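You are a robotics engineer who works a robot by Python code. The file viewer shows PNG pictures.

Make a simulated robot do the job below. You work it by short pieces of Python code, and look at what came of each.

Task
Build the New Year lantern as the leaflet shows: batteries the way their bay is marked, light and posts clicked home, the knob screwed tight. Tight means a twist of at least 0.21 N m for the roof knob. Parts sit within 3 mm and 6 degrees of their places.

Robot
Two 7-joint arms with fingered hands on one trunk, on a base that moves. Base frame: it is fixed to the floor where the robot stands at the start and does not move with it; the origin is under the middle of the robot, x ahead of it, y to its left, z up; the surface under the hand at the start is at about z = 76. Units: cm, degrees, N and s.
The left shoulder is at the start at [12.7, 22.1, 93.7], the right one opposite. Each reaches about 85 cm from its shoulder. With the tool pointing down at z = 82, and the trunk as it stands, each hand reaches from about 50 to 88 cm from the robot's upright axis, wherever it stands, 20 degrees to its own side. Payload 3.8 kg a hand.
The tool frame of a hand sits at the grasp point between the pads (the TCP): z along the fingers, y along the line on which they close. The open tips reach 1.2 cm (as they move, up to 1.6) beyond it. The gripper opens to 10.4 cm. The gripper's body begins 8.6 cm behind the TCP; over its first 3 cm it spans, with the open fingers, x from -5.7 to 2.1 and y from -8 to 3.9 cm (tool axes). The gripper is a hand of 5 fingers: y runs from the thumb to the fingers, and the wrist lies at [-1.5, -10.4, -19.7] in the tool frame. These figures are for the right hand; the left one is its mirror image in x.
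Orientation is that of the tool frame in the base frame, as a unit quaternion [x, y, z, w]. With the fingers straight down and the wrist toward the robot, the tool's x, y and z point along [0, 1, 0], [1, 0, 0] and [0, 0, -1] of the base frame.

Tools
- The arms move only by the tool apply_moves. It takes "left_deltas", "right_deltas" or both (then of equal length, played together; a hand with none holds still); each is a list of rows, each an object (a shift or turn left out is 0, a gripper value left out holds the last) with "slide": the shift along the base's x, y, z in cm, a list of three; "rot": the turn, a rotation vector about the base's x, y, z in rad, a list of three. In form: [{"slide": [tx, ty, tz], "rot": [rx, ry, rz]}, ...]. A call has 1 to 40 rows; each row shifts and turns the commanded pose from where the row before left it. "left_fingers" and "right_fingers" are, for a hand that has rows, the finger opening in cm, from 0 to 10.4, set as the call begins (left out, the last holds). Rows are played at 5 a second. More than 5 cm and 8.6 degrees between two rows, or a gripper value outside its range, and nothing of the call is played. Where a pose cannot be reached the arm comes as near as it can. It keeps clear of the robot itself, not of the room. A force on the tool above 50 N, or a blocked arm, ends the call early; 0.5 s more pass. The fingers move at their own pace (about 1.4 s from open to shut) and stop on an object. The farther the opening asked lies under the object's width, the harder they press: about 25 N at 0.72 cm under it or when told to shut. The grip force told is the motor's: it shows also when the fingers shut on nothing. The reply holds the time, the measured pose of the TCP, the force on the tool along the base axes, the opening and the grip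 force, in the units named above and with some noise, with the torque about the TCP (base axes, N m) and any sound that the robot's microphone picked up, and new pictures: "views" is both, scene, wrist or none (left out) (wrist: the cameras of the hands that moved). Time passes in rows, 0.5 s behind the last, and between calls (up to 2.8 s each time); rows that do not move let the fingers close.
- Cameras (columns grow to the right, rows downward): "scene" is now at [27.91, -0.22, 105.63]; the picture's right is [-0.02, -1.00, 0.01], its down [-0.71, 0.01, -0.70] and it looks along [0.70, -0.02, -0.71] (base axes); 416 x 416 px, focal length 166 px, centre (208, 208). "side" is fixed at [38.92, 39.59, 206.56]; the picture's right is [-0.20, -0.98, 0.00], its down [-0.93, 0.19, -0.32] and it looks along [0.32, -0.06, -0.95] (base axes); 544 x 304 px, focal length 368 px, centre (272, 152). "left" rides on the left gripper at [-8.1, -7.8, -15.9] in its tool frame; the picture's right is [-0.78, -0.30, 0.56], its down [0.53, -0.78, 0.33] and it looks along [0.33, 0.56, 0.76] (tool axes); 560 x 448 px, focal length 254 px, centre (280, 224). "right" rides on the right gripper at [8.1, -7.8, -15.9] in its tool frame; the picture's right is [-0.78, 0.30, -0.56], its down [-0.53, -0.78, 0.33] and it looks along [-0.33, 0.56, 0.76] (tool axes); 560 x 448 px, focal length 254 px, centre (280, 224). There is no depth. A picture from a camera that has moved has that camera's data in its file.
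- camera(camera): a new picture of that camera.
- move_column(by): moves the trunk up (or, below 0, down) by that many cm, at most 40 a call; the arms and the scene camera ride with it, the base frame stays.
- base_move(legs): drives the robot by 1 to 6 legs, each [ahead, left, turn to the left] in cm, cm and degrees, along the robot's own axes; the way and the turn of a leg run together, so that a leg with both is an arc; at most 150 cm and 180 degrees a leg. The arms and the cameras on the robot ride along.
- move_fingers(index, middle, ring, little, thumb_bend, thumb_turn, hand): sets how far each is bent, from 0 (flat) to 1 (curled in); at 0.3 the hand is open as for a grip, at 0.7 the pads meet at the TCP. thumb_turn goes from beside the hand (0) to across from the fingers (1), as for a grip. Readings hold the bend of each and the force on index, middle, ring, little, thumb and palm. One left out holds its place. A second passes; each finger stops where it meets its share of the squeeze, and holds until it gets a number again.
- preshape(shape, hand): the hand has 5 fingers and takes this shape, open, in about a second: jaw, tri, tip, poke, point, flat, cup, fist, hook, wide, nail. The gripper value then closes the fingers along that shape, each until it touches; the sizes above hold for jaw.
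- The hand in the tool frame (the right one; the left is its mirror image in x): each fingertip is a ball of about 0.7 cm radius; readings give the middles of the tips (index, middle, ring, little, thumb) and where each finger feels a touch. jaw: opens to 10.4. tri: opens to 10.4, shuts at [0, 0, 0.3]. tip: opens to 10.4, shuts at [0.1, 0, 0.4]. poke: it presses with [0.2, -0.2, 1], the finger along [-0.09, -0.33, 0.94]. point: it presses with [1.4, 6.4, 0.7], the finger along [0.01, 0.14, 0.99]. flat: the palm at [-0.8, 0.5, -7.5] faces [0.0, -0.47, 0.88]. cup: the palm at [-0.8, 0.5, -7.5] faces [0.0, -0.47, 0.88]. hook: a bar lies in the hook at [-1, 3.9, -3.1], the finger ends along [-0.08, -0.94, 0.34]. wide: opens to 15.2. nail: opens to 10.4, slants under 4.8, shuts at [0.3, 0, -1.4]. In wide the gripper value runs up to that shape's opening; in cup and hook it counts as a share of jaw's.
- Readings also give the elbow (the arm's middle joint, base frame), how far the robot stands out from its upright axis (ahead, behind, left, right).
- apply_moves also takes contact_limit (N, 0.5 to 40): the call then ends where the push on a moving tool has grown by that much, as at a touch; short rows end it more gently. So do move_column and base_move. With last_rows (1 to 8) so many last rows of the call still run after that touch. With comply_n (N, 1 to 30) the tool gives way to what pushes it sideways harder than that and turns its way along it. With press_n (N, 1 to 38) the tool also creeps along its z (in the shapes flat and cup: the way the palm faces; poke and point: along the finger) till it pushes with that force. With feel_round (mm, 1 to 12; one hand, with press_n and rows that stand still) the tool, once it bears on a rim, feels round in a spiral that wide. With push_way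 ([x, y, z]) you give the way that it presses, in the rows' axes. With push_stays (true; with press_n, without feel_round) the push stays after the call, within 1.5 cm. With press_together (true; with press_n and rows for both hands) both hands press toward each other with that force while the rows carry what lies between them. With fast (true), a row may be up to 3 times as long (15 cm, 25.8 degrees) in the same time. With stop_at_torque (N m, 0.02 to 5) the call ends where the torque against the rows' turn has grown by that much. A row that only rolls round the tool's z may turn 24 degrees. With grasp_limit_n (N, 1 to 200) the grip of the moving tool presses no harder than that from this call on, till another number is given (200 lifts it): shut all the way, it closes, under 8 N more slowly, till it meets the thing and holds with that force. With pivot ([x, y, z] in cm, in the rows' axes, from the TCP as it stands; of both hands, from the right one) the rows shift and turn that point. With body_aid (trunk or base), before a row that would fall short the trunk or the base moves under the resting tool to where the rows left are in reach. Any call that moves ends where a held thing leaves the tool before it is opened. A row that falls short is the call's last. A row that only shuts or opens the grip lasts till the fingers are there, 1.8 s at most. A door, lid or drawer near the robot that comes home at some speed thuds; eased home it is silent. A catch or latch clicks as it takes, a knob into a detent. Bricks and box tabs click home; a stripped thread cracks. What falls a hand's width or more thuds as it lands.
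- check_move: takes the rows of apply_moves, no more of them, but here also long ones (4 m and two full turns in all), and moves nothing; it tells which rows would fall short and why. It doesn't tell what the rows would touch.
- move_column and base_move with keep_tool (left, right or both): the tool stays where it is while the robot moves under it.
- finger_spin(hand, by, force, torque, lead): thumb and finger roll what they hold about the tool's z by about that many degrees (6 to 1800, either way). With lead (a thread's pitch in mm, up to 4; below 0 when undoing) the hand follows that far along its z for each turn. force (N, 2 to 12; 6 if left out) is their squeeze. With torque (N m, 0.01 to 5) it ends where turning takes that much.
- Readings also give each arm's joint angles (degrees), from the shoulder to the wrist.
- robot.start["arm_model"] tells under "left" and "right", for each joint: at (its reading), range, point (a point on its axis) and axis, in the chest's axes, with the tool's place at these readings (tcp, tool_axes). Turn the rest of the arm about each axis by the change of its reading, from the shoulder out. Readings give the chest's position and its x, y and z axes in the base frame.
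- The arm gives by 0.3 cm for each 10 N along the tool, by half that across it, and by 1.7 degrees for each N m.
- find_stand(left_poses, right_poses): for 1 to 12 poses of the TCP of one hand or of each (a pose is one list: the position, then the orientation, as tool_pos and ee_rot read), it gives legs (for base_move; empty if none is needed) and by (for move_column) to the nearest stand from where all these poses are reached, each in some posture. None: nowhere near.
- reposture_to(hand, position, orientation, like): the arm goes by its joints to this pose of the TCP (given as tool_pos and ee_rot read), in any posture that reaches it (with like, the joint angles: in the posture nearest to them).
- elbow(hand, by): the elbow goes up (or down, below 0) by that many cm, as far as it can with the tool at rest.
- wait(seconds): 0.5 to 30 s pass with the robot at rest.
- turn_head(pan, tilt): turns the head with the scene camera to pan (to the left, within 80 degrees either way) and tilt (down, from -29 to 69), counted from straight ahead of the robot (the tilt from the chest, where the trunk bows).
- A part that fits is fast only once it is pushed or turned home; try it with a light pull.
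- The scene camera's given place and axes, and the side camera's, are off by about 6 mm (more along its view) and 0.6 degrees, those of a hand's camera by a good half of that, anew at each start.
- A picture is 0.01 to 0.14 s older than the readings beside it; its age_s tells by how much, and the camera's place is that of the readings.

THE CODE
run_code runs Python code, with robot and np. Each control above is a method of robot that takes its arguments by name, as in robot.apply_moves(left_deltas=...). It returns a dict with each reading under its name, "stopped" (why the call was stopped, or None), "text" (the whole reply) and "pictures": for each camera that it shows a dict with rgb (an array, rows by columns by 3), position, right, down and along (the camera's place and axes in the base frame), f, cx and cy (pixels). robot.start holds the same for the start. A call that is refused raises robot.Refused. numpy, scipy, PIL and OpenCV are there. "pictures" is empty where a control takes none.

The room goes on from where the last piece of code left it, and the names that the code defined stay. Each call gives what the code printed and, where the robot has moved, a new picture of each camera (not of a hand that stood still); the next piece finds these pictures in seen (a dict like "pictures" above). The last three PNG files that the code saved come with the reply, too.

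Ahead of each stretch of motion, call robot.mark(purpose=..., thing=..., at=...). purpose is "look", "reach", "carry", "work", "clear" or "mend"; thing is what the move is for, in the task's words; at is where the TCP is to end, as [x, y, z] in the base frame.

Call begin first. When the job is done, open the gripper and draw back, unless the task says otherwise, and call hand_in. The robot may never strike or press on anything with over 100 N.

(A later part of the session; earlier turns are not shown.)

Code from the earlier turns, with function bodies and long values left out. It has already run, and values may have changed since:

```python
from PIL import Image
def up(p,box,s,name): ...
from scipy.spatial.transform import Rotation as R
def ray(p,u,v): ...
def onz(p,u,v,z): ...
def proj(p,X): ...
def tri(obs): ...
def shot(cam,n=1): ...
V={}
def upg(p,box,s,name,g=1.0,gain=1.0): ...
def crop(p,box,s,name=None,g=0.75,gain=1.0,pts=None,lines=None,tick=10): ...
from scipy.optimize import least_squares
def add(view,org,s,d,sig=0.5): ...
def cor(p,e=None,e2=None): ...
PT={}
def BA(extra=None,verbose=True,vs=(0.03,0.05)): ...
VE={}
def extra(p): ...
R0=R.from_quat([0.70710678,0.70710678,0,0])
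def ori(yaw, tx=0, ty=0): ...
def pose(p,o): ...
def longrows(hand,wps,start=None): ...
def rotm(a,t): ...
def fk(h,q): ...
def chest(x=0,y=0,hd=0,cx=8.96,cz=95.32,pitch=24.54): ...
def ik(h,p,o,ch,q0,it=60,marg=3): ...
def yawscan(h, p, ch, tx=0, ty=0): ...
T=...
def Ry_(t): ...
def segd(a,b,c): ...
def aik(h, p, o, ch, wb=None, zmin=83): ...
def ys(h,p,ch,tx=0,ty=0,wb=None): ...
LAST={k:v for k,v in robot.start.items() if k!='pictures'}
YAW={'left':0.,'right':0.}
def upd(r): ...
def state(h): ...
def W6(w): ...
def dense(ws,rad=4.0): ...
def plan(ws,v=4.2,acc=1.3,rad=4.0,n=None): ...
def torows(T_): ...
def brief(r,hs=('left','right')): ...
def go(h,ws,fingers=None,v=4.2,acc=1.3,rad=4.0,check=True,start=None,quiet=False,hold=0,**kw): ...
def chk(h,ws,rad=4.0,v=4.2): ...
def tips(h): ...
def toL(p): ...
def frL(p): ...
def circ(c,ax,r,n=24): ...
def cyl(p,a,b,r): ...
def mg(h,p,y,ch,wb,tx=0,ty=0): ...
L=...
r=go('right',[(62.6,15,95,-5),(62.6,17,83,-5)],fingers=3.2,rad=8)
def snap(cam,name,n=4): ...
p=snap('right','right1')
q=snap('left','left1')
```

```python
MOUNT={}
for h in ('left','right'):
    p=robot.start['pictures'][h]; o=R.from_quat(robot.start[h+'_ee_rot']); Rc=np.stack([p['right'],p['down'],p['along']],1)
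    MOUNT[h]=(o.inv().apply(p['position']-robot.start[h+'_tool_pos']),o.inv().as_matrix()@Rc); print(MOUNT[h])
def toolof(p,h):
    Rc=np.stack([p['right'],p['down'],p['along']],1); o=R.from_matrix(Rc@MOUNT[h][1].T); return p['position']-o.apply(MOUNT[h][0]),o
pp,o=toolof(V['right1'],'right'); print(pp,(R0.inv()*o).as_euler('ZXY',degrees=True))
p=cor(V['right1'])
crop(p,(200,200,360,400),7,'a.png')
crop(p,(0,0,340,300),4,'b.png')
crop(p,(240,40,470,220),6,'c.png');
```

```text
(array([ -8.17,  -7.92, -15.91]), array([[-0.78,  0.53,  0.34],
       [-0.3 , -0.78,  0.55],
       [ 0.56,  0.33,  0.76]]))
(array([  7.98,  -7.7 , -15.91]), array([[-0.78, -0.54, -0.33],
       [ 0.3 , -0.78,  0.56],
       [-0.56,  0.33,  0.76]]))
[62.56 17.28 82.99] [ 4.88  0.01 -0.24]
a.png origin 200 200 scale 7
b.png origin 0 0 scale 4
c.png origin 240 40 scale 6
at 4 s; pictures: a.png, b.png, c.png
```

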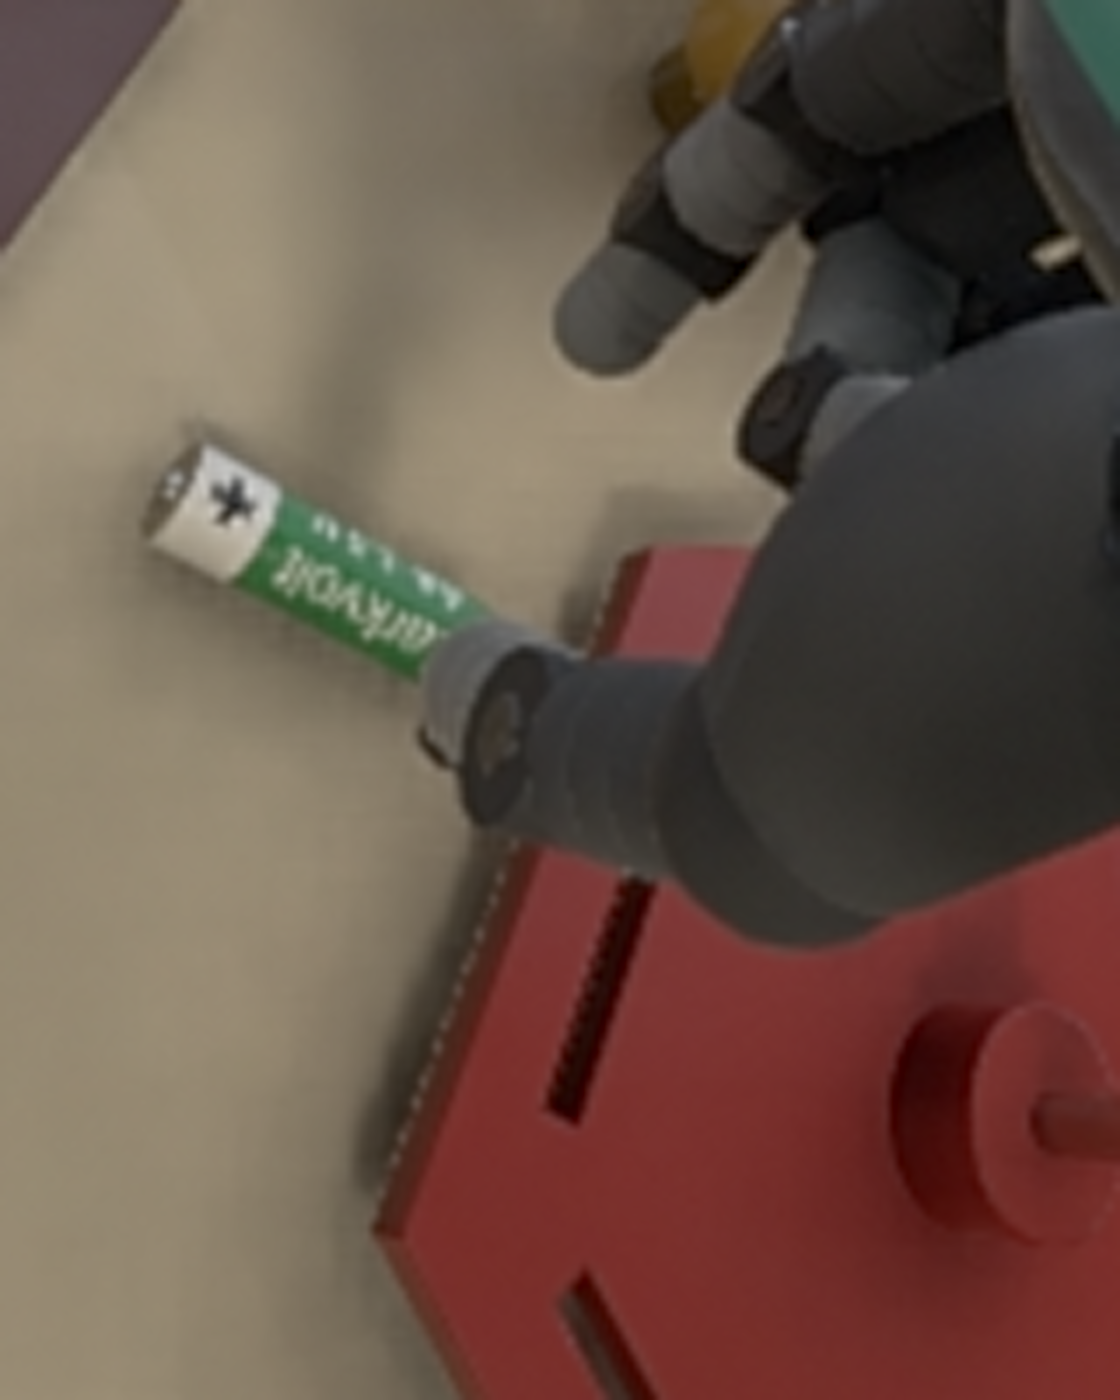

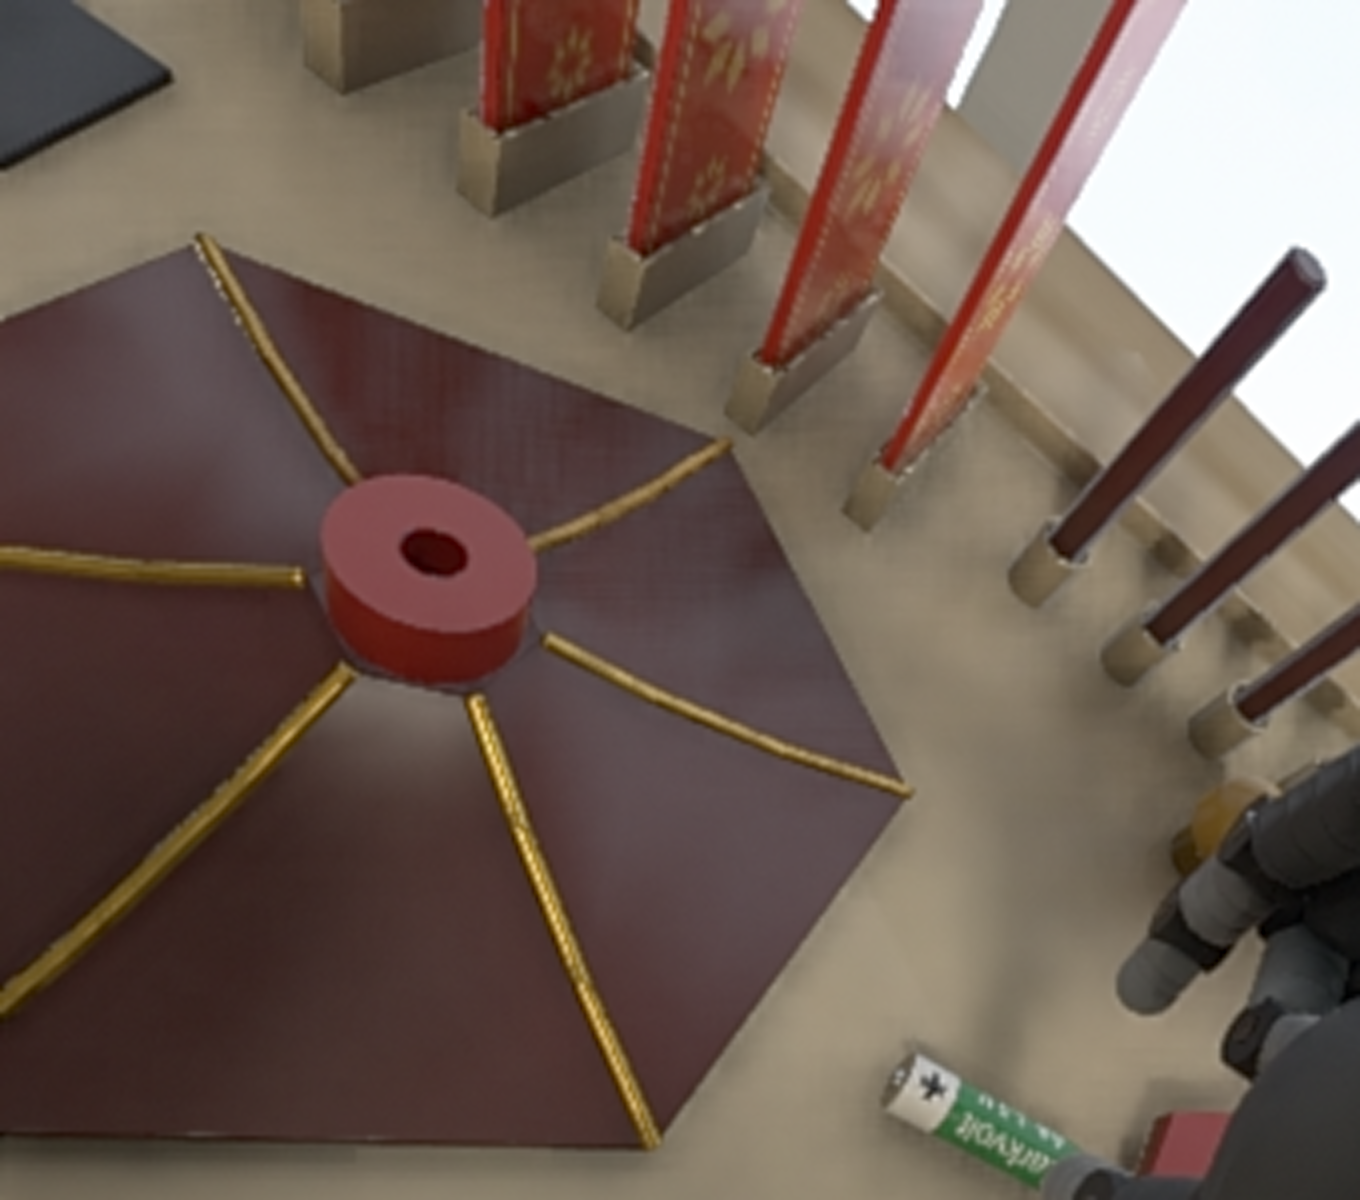

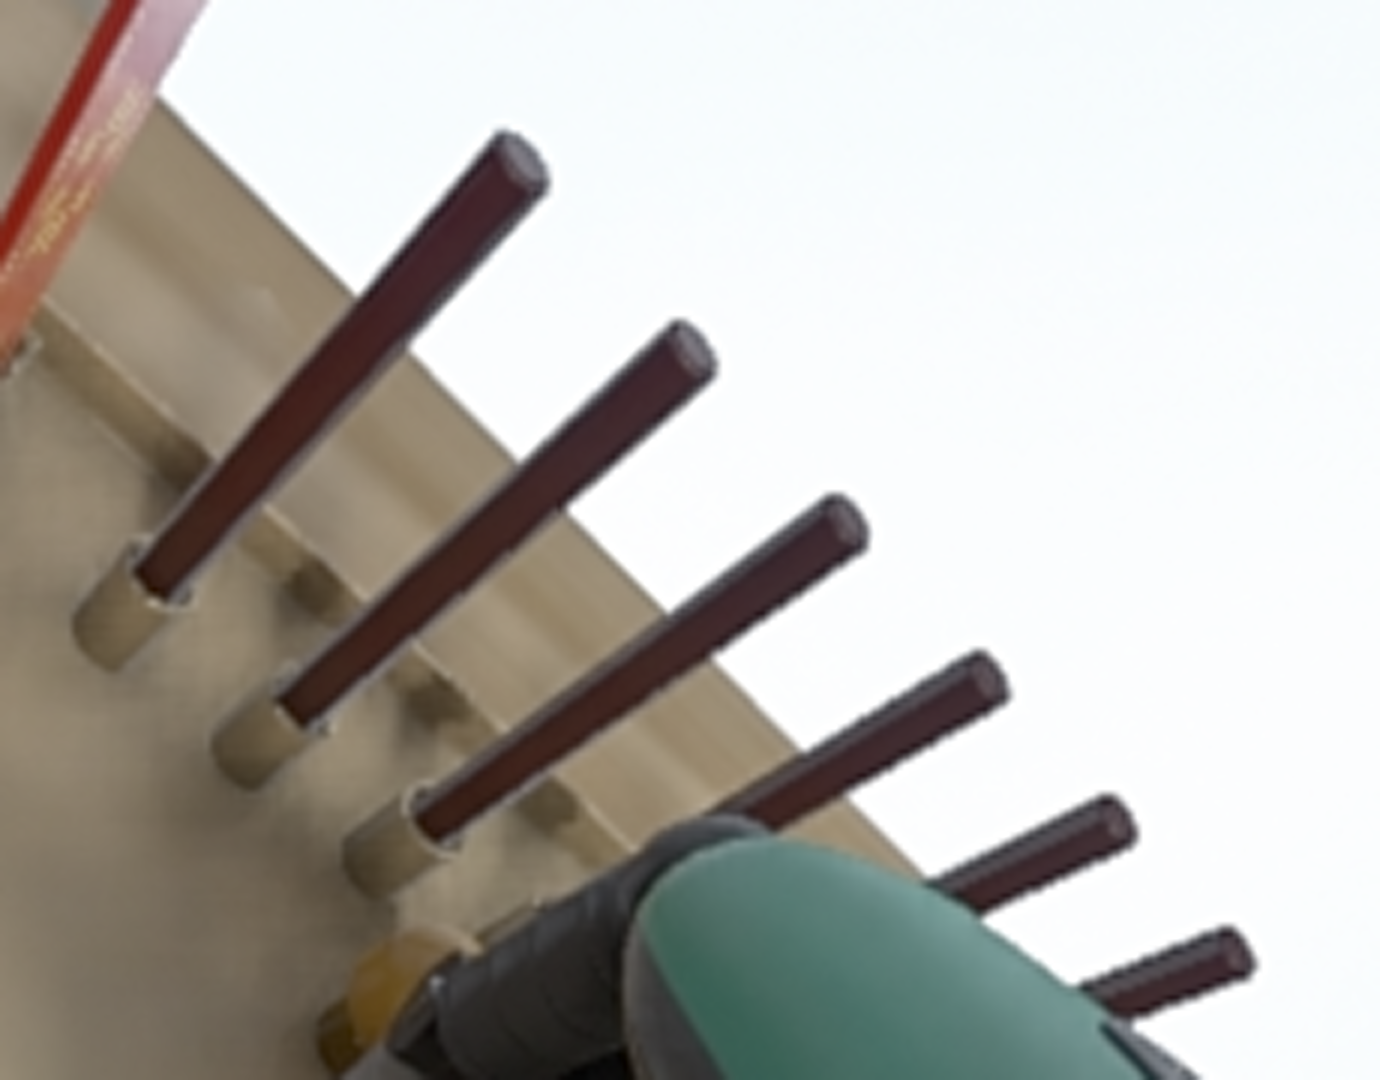

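```python
add('right1',(200,200),7,dict(T5=(652,548),T4=(403,1237),b2p=(232,500)),0.4)
add('right1',(0,0),4,dict(Rh=(434,552),Lfr=(170,73)),0.4)
add('right1',(0,0),4,dict(R0=(732,444),R1=(912,796),R2=(655,1148),R5=(200,238)),1.0)
add('right1',(240,40),6,dict(P1=(522,164),P2=(693,351),P3=(846,521),P4=(988,677),P5=(1116,822),P6=(1235,954)),0.4)
s=BA(extra); print(VE)
for k in ['b2p','b3p','T4','T5','P1','P6','Rh','Lfr','S0']: print(k,PT[k])
def edgefit(views,model,x0,sig=None,rng=2.5,iters=4,show=False):
    # model(p,x) -> list of polylines in pixels ; aligns them with colour edges
    x=np.array(x0,float); x00=x.copy()
    from scipy.ndimage import map_coordinates,gaussian_filter
    ims=[gaussian_filter(p['f32'],(0.5,0.5,0)) for p in views]
    for it in range(iters):
        tg=[]
        for p,im in zip(views,ims):
            Ls=model(p,x); pts=np.vstack(Ls); tan=np.vstack([np.gradient(L,axis=0) for L in Ls]); tan/=np.linalg.norm(tan,axis=1)[:,None]+1e-9
            n=np.stack([-tan[:,1],tan[:,0]],1); rr=max(rng*(0.7**it),1.0); t=np.arange(-rr-.5,rr+.51,.1)
            q=pts[:,None]+t[None,:,None]*n[:,None]
            prof=np.stack([map_coordinates(im[...,c],[q[...,1]-.5,q[...,0]-.5],order=3,mode='nearest',prefilter=False) for c in range(3)],-1)
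            g=np.linalg.norm(prof[:,10:]-prof[:,:-10],axis=-1); tt=t[5:-5]; k=g.argmax(1); gm=g.max(1)
            ok=(k>0)&(k<len(tt)-1)&(gm>6)&(pts[:,0]>2)&(pts[:,1]>2)&(pts[:,0]<im.shape[1]-2)&(pts[:,1]<im.shape[0]-2)
            tg.append((pts+tt[k][:,None]*n,n,ok*np.minimum(gm/25,1)))
        def f(x):
            r=[np.sum((np.vstack(model(p,x))-a)*n,1)*w for p,(a,n,w) in zip(views,tg)]
            if sig is not None: r.append((x-x00)/np.array(sig)*0.3)
            return np.concatenate(r)
        s=least_squares(f,x,loss='cauchy',f_scale=0.3,diff_step=None,x_scale=1.0); x=s.x
    print('fit',x,'med res',np.median(np.abs(s.fun[s.fun!=0])).round(2),'n',int(sum((w>0).sum() for a,n,w in tg)))
    return x
def seg(a,b,n=12,t0=.08,t1=.92): return np.array(a)+np.linspace(t0,t1,n)[:,None]*(np.array(b)-np.array(a))
def cylsil(p,a,b,r,t0=.08,t1=.92,n=12):
    a=np.array(a,float);b=np.array(b,float); ax=(b-a)/np.linalg.norm(b-a); v=p['position']-a; v-=ax*(v@ax); D=np.linalg.norm(v); v/=D; nn=np.cross(ax,v)
    c=r/D; s_=np.sqrt(1-c*c)
    return [proj(p,seg(a,b,n,t0,t1)+r*(c*v+sg*s_*nn)) for sg in (1,-1)]
def arc(p,c,ax,r,side,n=10,span=70):
    # side=+1 the half nearer the camera, -1 the far half
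    ax=np.array(ax,float)/np.linalg.norm(ax); v=p['position']-np.array(c); v-=ax*(v@ax); v/=np.linalg.norm(v); nn=np.cross(ax,v); t=np.radians(np.linspace(-span,span,n))
    return proj(p,np.array(c)+r*(side*np.outer(np.cos(t),v)+np.outer(np.sin(t),nn)))
def batm(p,x,L=4.92,rb=0.72):
    c=np.array(x[:3]); d=np.array([np.cos(np.radians(x[3])),np.sin(np.radians(x[3])),0]); 
    if len(x)>4: d[2]=np.sin(np.radians(x[4]))
    a=c+d*L/2;b=c-d*L/2
    return cylsil(p,a,b,rb)+[arc(p,a,d,rb,1),arc(p,b,d,rb,1)]
vs=[cor(V[k]) for k in ('right0','left0','right1','scene0')]
xb2=edgefit(vs,batm,[62.6,16.9,76.85,86],sig=[1,1,1,10])
xb3=edgefit(vs[:2],batm,[71.5,6.7,76.85,69],sig=[1,1,1,10])
def around(p,X,w,s,**kw):
    c=proj(p,X); return crop(p,(c[0]-w,c[1]-w,c[0]+w,c[1]+w),s,**kw)
def tile(ims,name,cols=None):
    Hh=max(i.shape[0] for i in ims);Ww=max(i.shape[1] for i in ims); cols=cols or len(ims); rows=-(-len(ims)//cols); o=np.zeros((Hh*rows,Ww*cols,3),np.uint8)
    for k,i in enumerate(ims): o[k//cols*Hh:k//cols*Hh+i.shape[0],k%cols*Ww:k%cols*Ww+i.shape[1]]=i
    Image.fromarray(o).save(name)
tile([around(p,xb2[:3],32,7,lines=batm(p,xb2)) for p in vs]+[around(p,xb3[:3],32,7,lines=batm(p,xb3)) for p in vs[:2]],'a.png',3)
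```

```text
side [-0.08 -0.11 -0.93  0.26 -0.15 -0.05]
scene [-0.4  -0.05 -0.57 -0.09 -0.04 -0.06]
left [ 0.34 -0.37 -0.17  0.17  0.06 -0.21]
right [-0.33 -0.   -0.08 -0.26  0.08  0.29]
rms 0.2643897512319334
bad [('side0', 'trNR', array([0.15, 1.27]))]
{'left0': array([ 0.01, -0.01, -0.  ,  0.01,  0.  , -0.01]), 'right0': array([-0.  , -0.01,  0.  ,  0.  , -0.  , -0.  ]), 'scene0': array([-0., -0., -0., -0., -0., -0.]), 'side0': array([-0., -0., -0.,  0., -0., -0.]), 'right1': array([-0.  ,  0.01, -0.  , -0.01,  0.01,  0.02])}
b2p [62.92 18.83 77.53]
b3p [72.4   8.48 77.36]
T4 [55.6  13.98 77.85]
T5 [64.76 12.56 77.84]
P1 [79.7  20.64 88.46]
P6 [76.68  1.86 88.46]
Rh [66.55 31.56 81.18]
Lfr [77.08 42.52 76.3 ]
S0 [ 51.31 -16.35  79.45]
fit [62.76 16.96 76.88 84.48] med res 0.2 n 130
fit [71.8   6.69 76.59 68.57] med res 0.18 n 75
at 4 s; pictures: a.png
```

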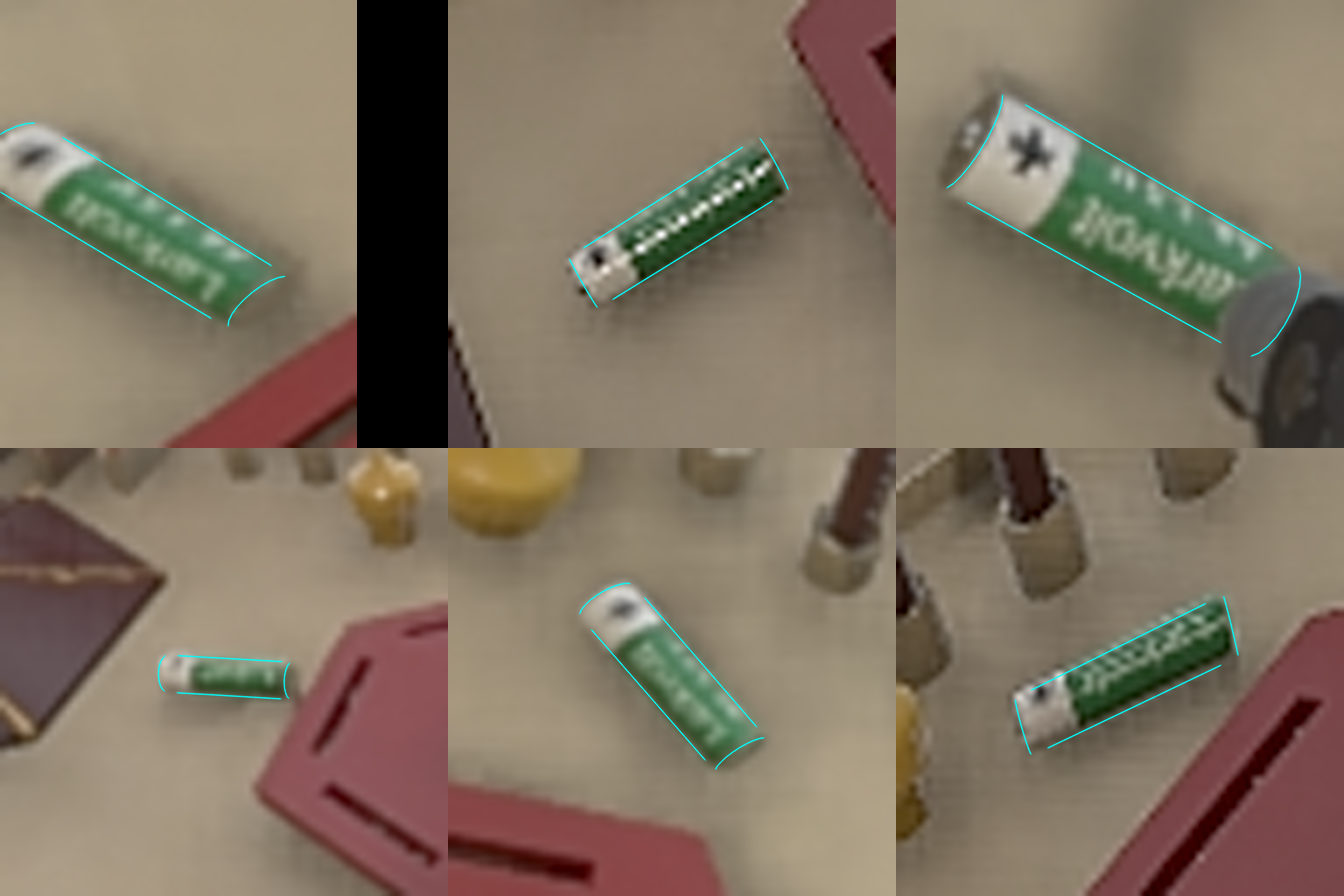

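```python
MOUNT['right']=(np.array([8.1,-7.8,-15.9]),MOUNT['right'][1]); MOUNT['left']=(np.array([-8.1,-7.8,-15.9]),MOUNT['left'][1])
p=cor(V['right1']); pp,o=toolof(V['right1'],'right')
print(proj(p,tips('right')[0]),proj(p,pp+o.apply(LAST['right_fingertips'][0])),'seen',(287.4,246))
r=go('right',[(62.87,16.92,77.45,-5.5)],v=2.0,contact_limit=6)
print(tips('right')[[0,4]])
p=snap('right','right2'); pp,o=toolof(V['right2'],'right'); print(pp)
around(p,xb2[:3],70,7,name='a.png',lines=batm(p,xb2),pts=proj(p,tips('right')[[0,4]]));
```

```text
[286.37 245.18] [285.84 246.44] seen (287.4, 246)
right [62.77 16.76 77.48 -5.11 -0.08  0.08] F [-0.1, 0.3, 2.8] T [0.03, 0.11, -0.02] w 3.37 g 0.1 ff [0.1, 0.0, 0.1, 0.0, 3.4, 0.0] 
   q [122.1, -8.6, -92.6, 66.5, -118.2, 83.6, -97.7] elb [41.1, -14.61, 97.03]
t 6.5 stopped None {'right_touch': [None, None, None, None, [0.45, -2.83, 1.17]], "right joints allow a turn about the tool's z of": [30.0, -60.0]}
[[64.97 16.67 77.17]
 [60.37 16.96 77.31]]
[62.74 16.73 77.62]
a.png origin 203 200 scale 7
at 7 s; pictures: scene, right, side, a.png
```

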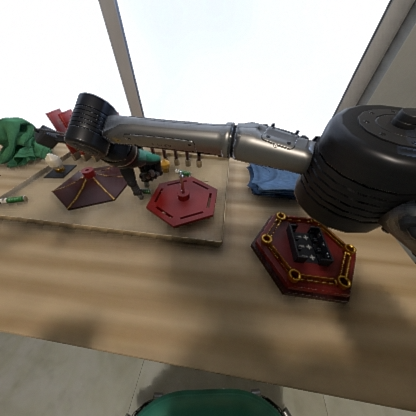

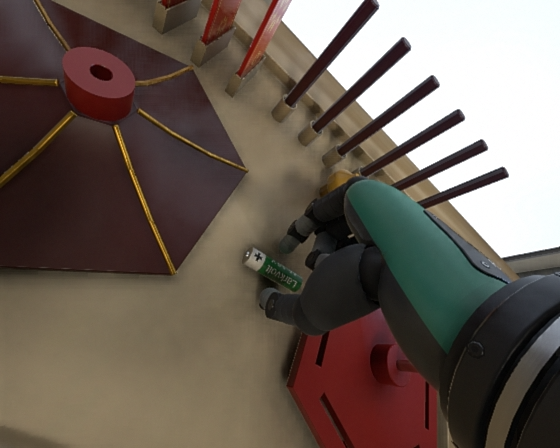

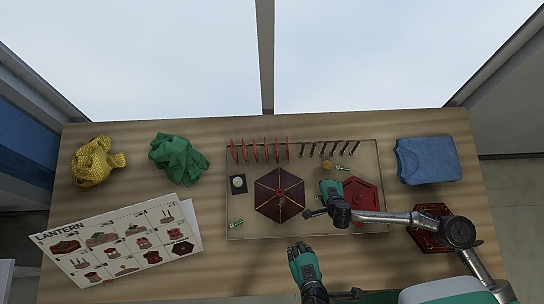

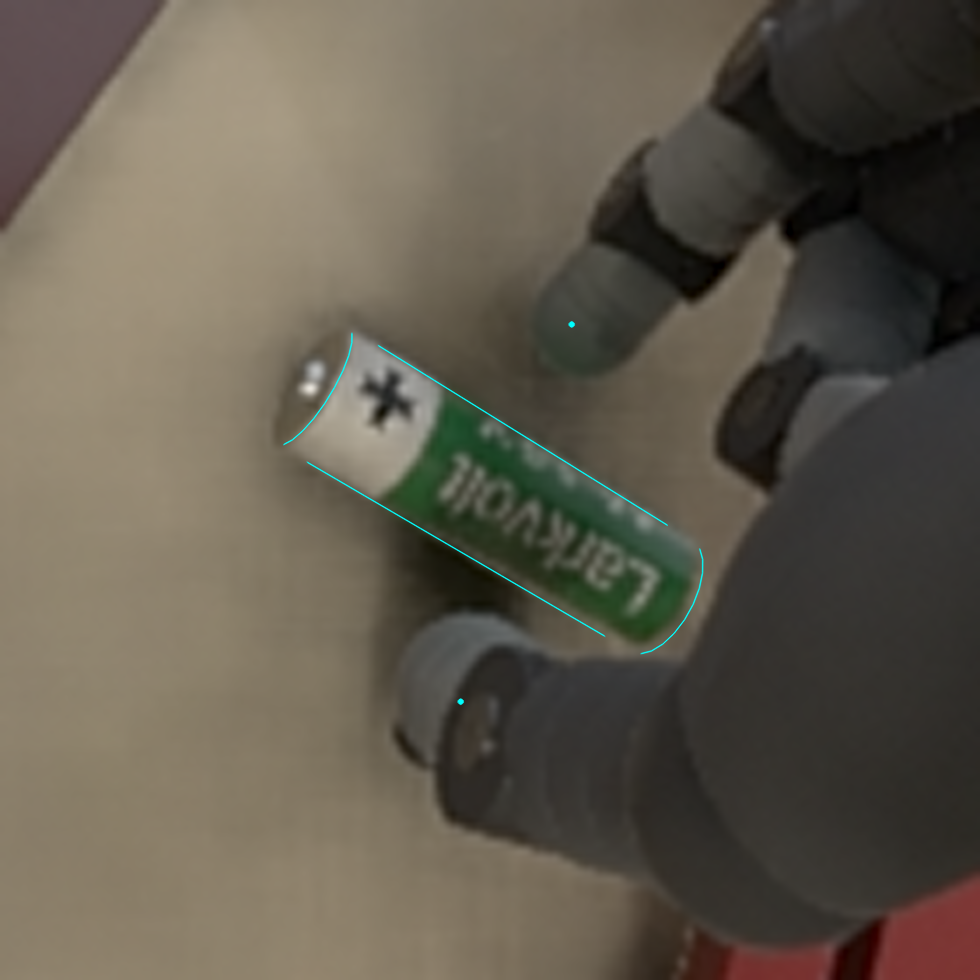

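```python
r=upd(robot.apply_moves(right_deltas=[{'slide':[0.05,0.15,0.22]},{'slide':[0,0,0]},{'slide':[0,0,0]},{'slide':[0,0,0]}],right_fingers=0.0,grasp_limit_n=8)); brief(r,['right']); print(LAST['right_fingertips'])
p=snap('right','right3'); pp,o=toolof(V['right3'],'right'); print(pp)
around(p,xb2[:3],70,7,name='a.png',lines=batm(p,xb2),pts=proj(p,tips('right')[[0,4]]));
```

```text
right [62.89 16.89 77.67 -5.11 -0.16  0.01] F [1.2, -0.7, 1.9] T [-0.03, -0.01, -0.03] w 0.54 g 8.0 ff [3.3, 0.0, 0.0, 0.1, 2.0, 0.0] 
   q [122.3, -9.2, -92.6, 65.7, -118.2, 83.6, -97.9] elb [40.81, -14.33, 97.11]
t 7.8 stopped None {'left_mean force': [-0.1, -0.04, 0.38], 'right_mean force': [0.51, -0.07, 2.56], 'right_touch': [[0.14, 0.82, 0.7], None, None, None, [-0.01, -0.95, 0.49]], "right joints allow a turn about the tool's z of": [20.0, -60.0]}
[[0.08, 1.16, 0.48], [-0.89, -0.4, -4.73], [-2.51, -0.69, -5.49], [-3.6, -0.79, -6.11], [-0.01, -1.48, 0.41]]
[62.9  17.02 77.63]
a.png origin 206 203 scale 7
at 8 s; pictures: scene, right, side, a.png
```

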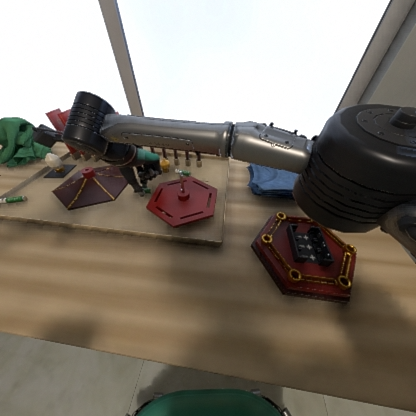

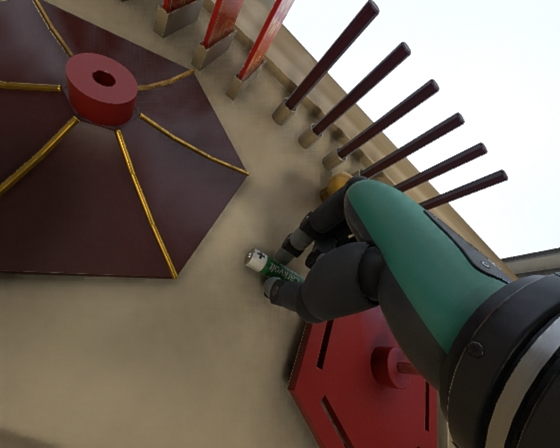

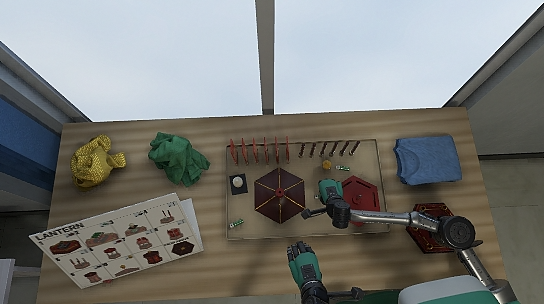

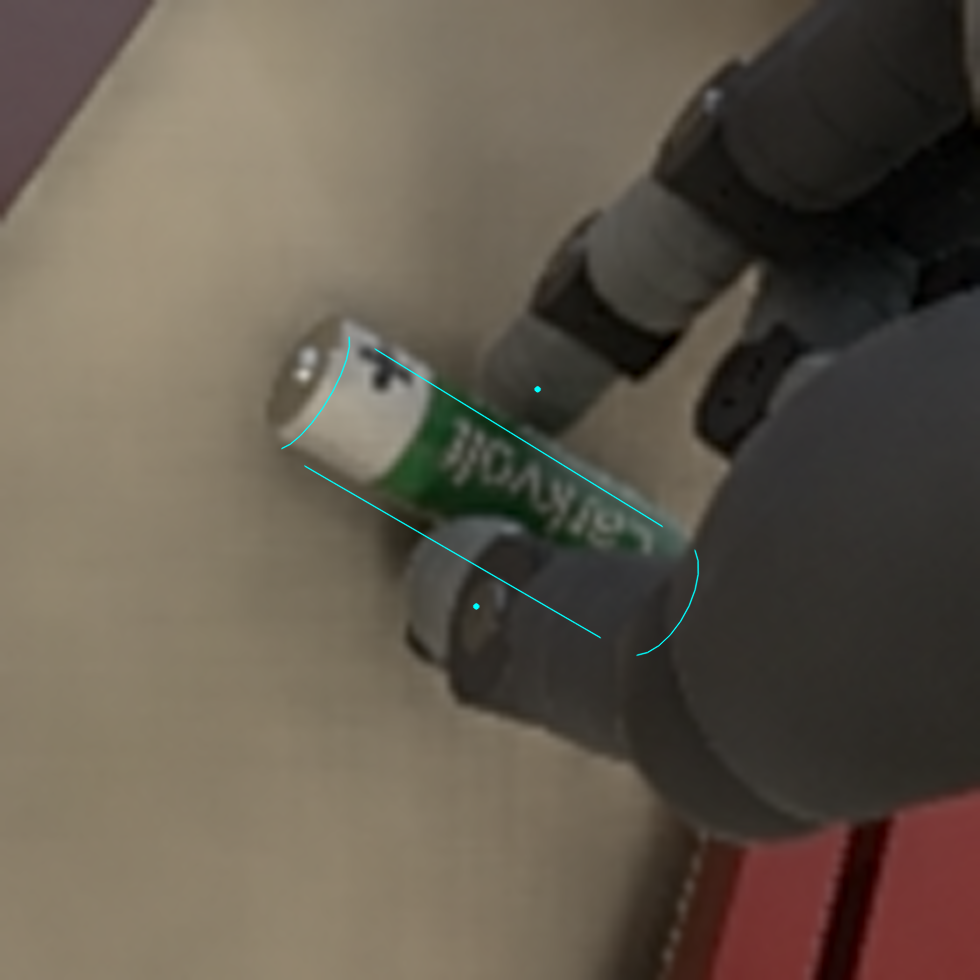

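```python
robot.mark(purpose='carry',thing='battery',at=[44.2,-19.1,80.0])
s0=state('right')
r=go('right',[s0+[0,0,4,0,0,0]],v=2.0,acc=0.7); print(LAST['right_fingertips'])
p=snap('right','right4'); q=snap('scene','scene4'); l=snap('left','left4'); pp,o=toolof(V['right4'],'right'); print(pp)
x0=np.r_[pp+o.apply([0,-0.15,0.7]),85]
tile([around(p,x0[:3],45,8,lines=batm(p,x0)),around(q,x0[:3],22,16,lines=batm(q,x0)),around(l,x0[:3],30,12,lines=batm(l,x0))],'a.png',2)
```

```text
right [62.87 16.84 81.68 -5.11 -0.08  0.08] F [-0.1, -0.4, -0.5] T [0.01, -0.02, -0.03] w 0.71 g 8.2 ff [7.7, 0.0, 0.0, 0.0, 7.1, 0.0] 
   q [125.8, -9.6, -89.8, 64.1, -115.7, 86.0, -100.6] elb [40.12, -14.29, 99.07]
t 9.3 stopped None {'right_touch': [[0.04, 0.6, 0.51], None, None, None, [-0.01, -0.86, 0.61]], "right joints allow a turn about the tool's z of": [20.0, -60.0]}
[[0.14, 1.06, 0.53], [-0.81, -0.33, -5.77], [-2.42, -0.58, -6.57], [-3.74, -0.6, -7.02], [-0.05, -1.39, 0.25]]
[62.79 17.   81.59]
at 9 s; pictures: scene, right, side, a.png
```

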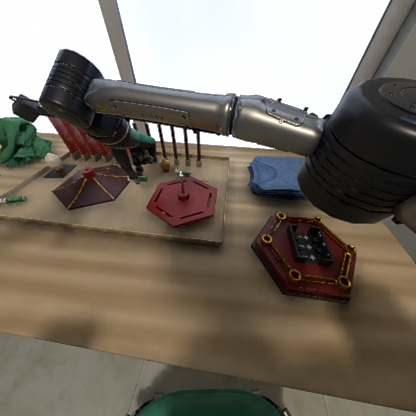

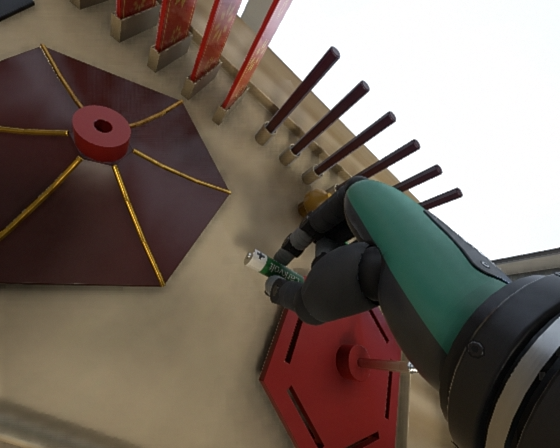

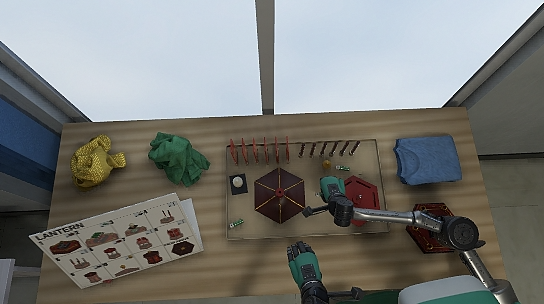

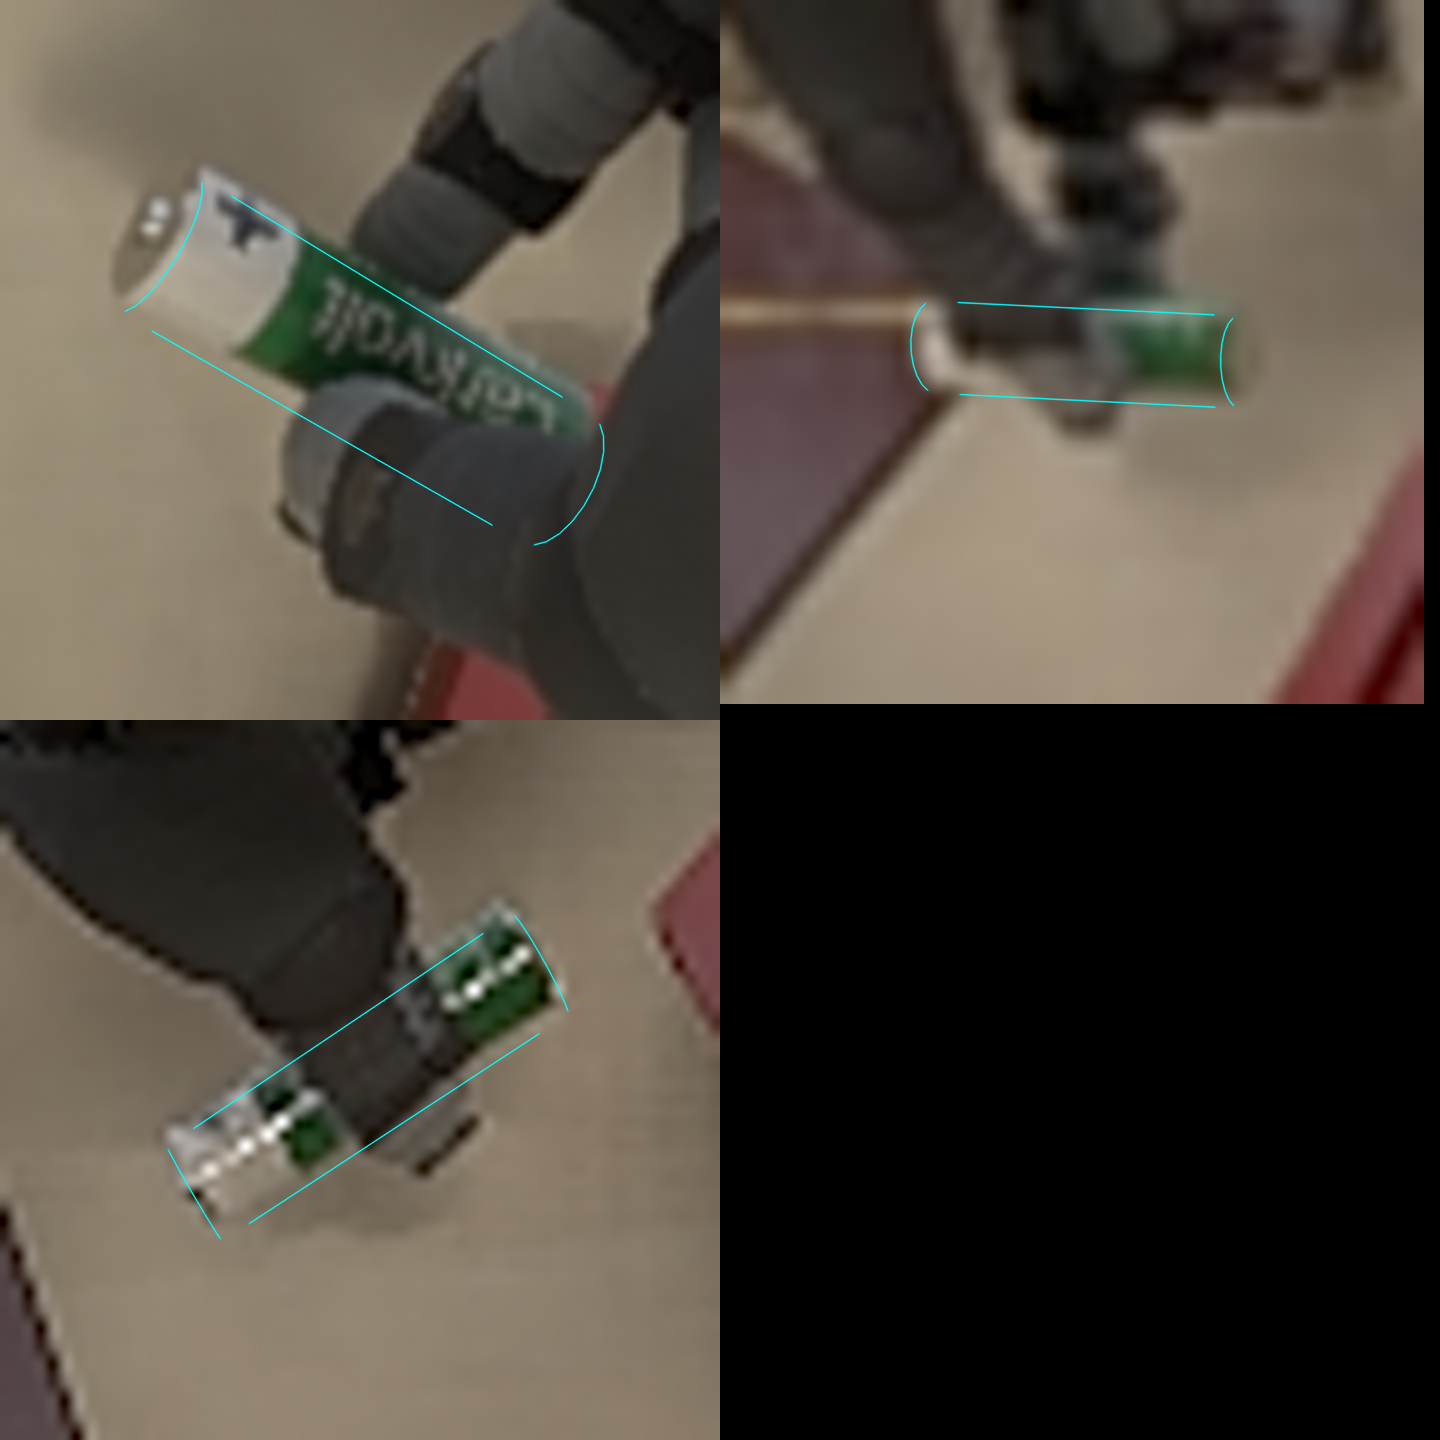

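```python
ws=[(62.5,16,91,-12),(44.2,-19.1,91,-180),(44.2,-19.1,84,-189)]
chk('right',ws+[(44.2,-19.1,80,-189)],rad=5)
r=go('right',ws,rad=5,v=4.6); print(LAST['right_fingertips'])
p=snap('right','right5'); q=snap('scene','scene5'); pp,o=toolof(V['right5'],'right'); print(pp)
crop(p,(0,0,560,448),2.5,'a.png',pts=np.vstack([proj(p,np.array([PT[k] for k in PT if k[0] in 'SBM' or k[:2]=='tr'])),proj(p,tips('right')[[0,4]])]),g=0.6);
```

```text
27 rows: every row is in reach 
right [  44.08  -19.15   83.93 -189.08   -0.14    0.34] F [-0.5, -0.6, -0.4] T [0.03, 0.02, -0.01] w 0.72 g 8.0 ff [7.3, 0.0, 0.1, 0.0, 7.3, 0.1] 
   q [151.9, 47.1, -119.9, 103.1, -34.8, 104.3, 59.6] elb [30.89, -41.52, 105.99]
t 15.5 stopped None {'right_touch': [[0.08, 0.61, 0.49], None, None, None, [0.04, -0.85, 0.39]], "right joints allow a turn about the tool's z of": [110.0, -150.0]}
[[0.14, 1.06, 0.53], [-0.76, -0.18, -5.91], [-2.51, -0.39, -6.63], [-3.72, -0.51, -7.09], [-0.08, -1.34, 0.25]]
[ 44.26 -19.1   84.05]
a.png origin 0 0 scale 2.5
at 15 s; pictures: scene, right, side, a.png
```

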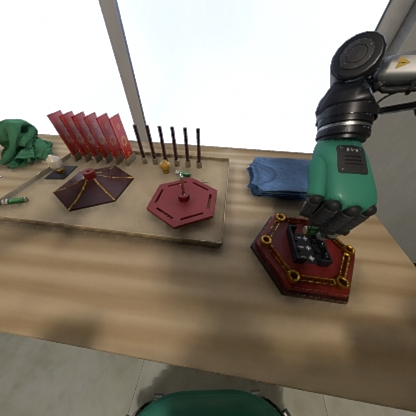

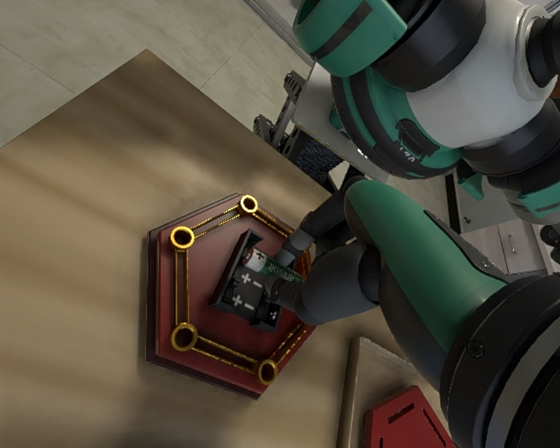

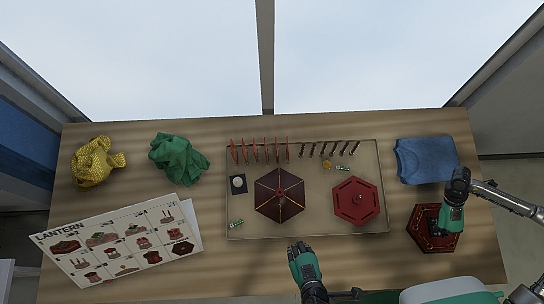

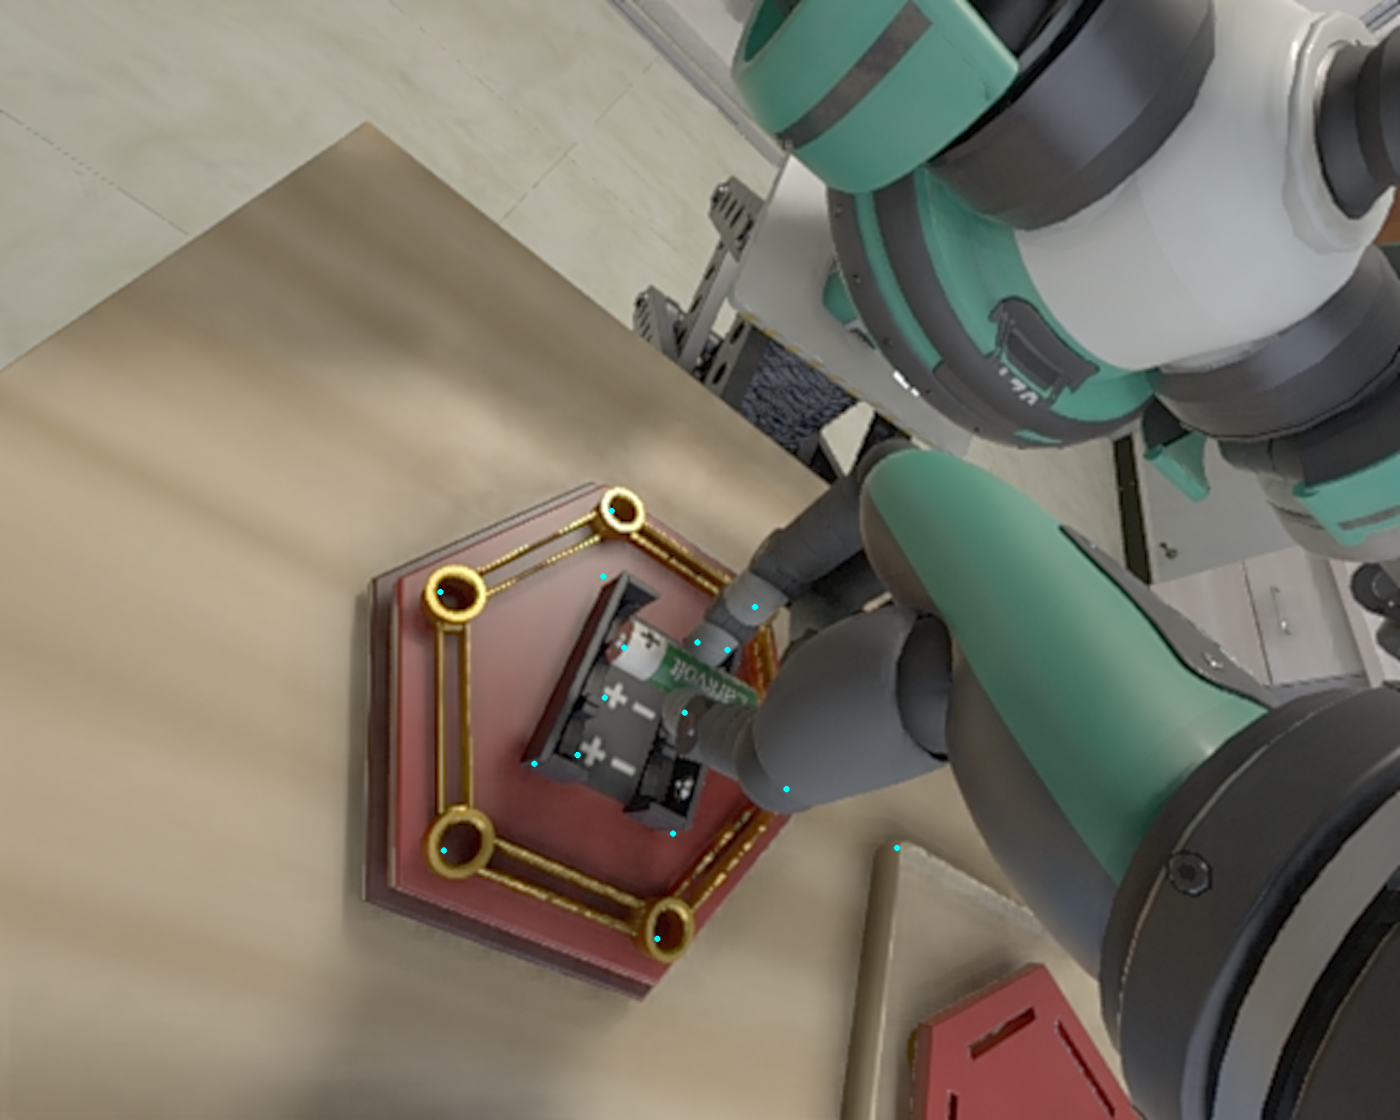

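```python
p=cor(V['right5'])
crop(p,(140,185,330,405),6,'a.png',g=0.6)
crop(p,(195,220,305,340),11,'b.png',g=0.5)
crop(p,(330,320,470,448),7,'c.png',g=0.7);
```

```text
a.png origin 140 185 scale 6
b.png origin 195 220 scale 11
c.png origin 330 320 scale 7
at 15 s; pictures: a.png, b.png, c.png
```

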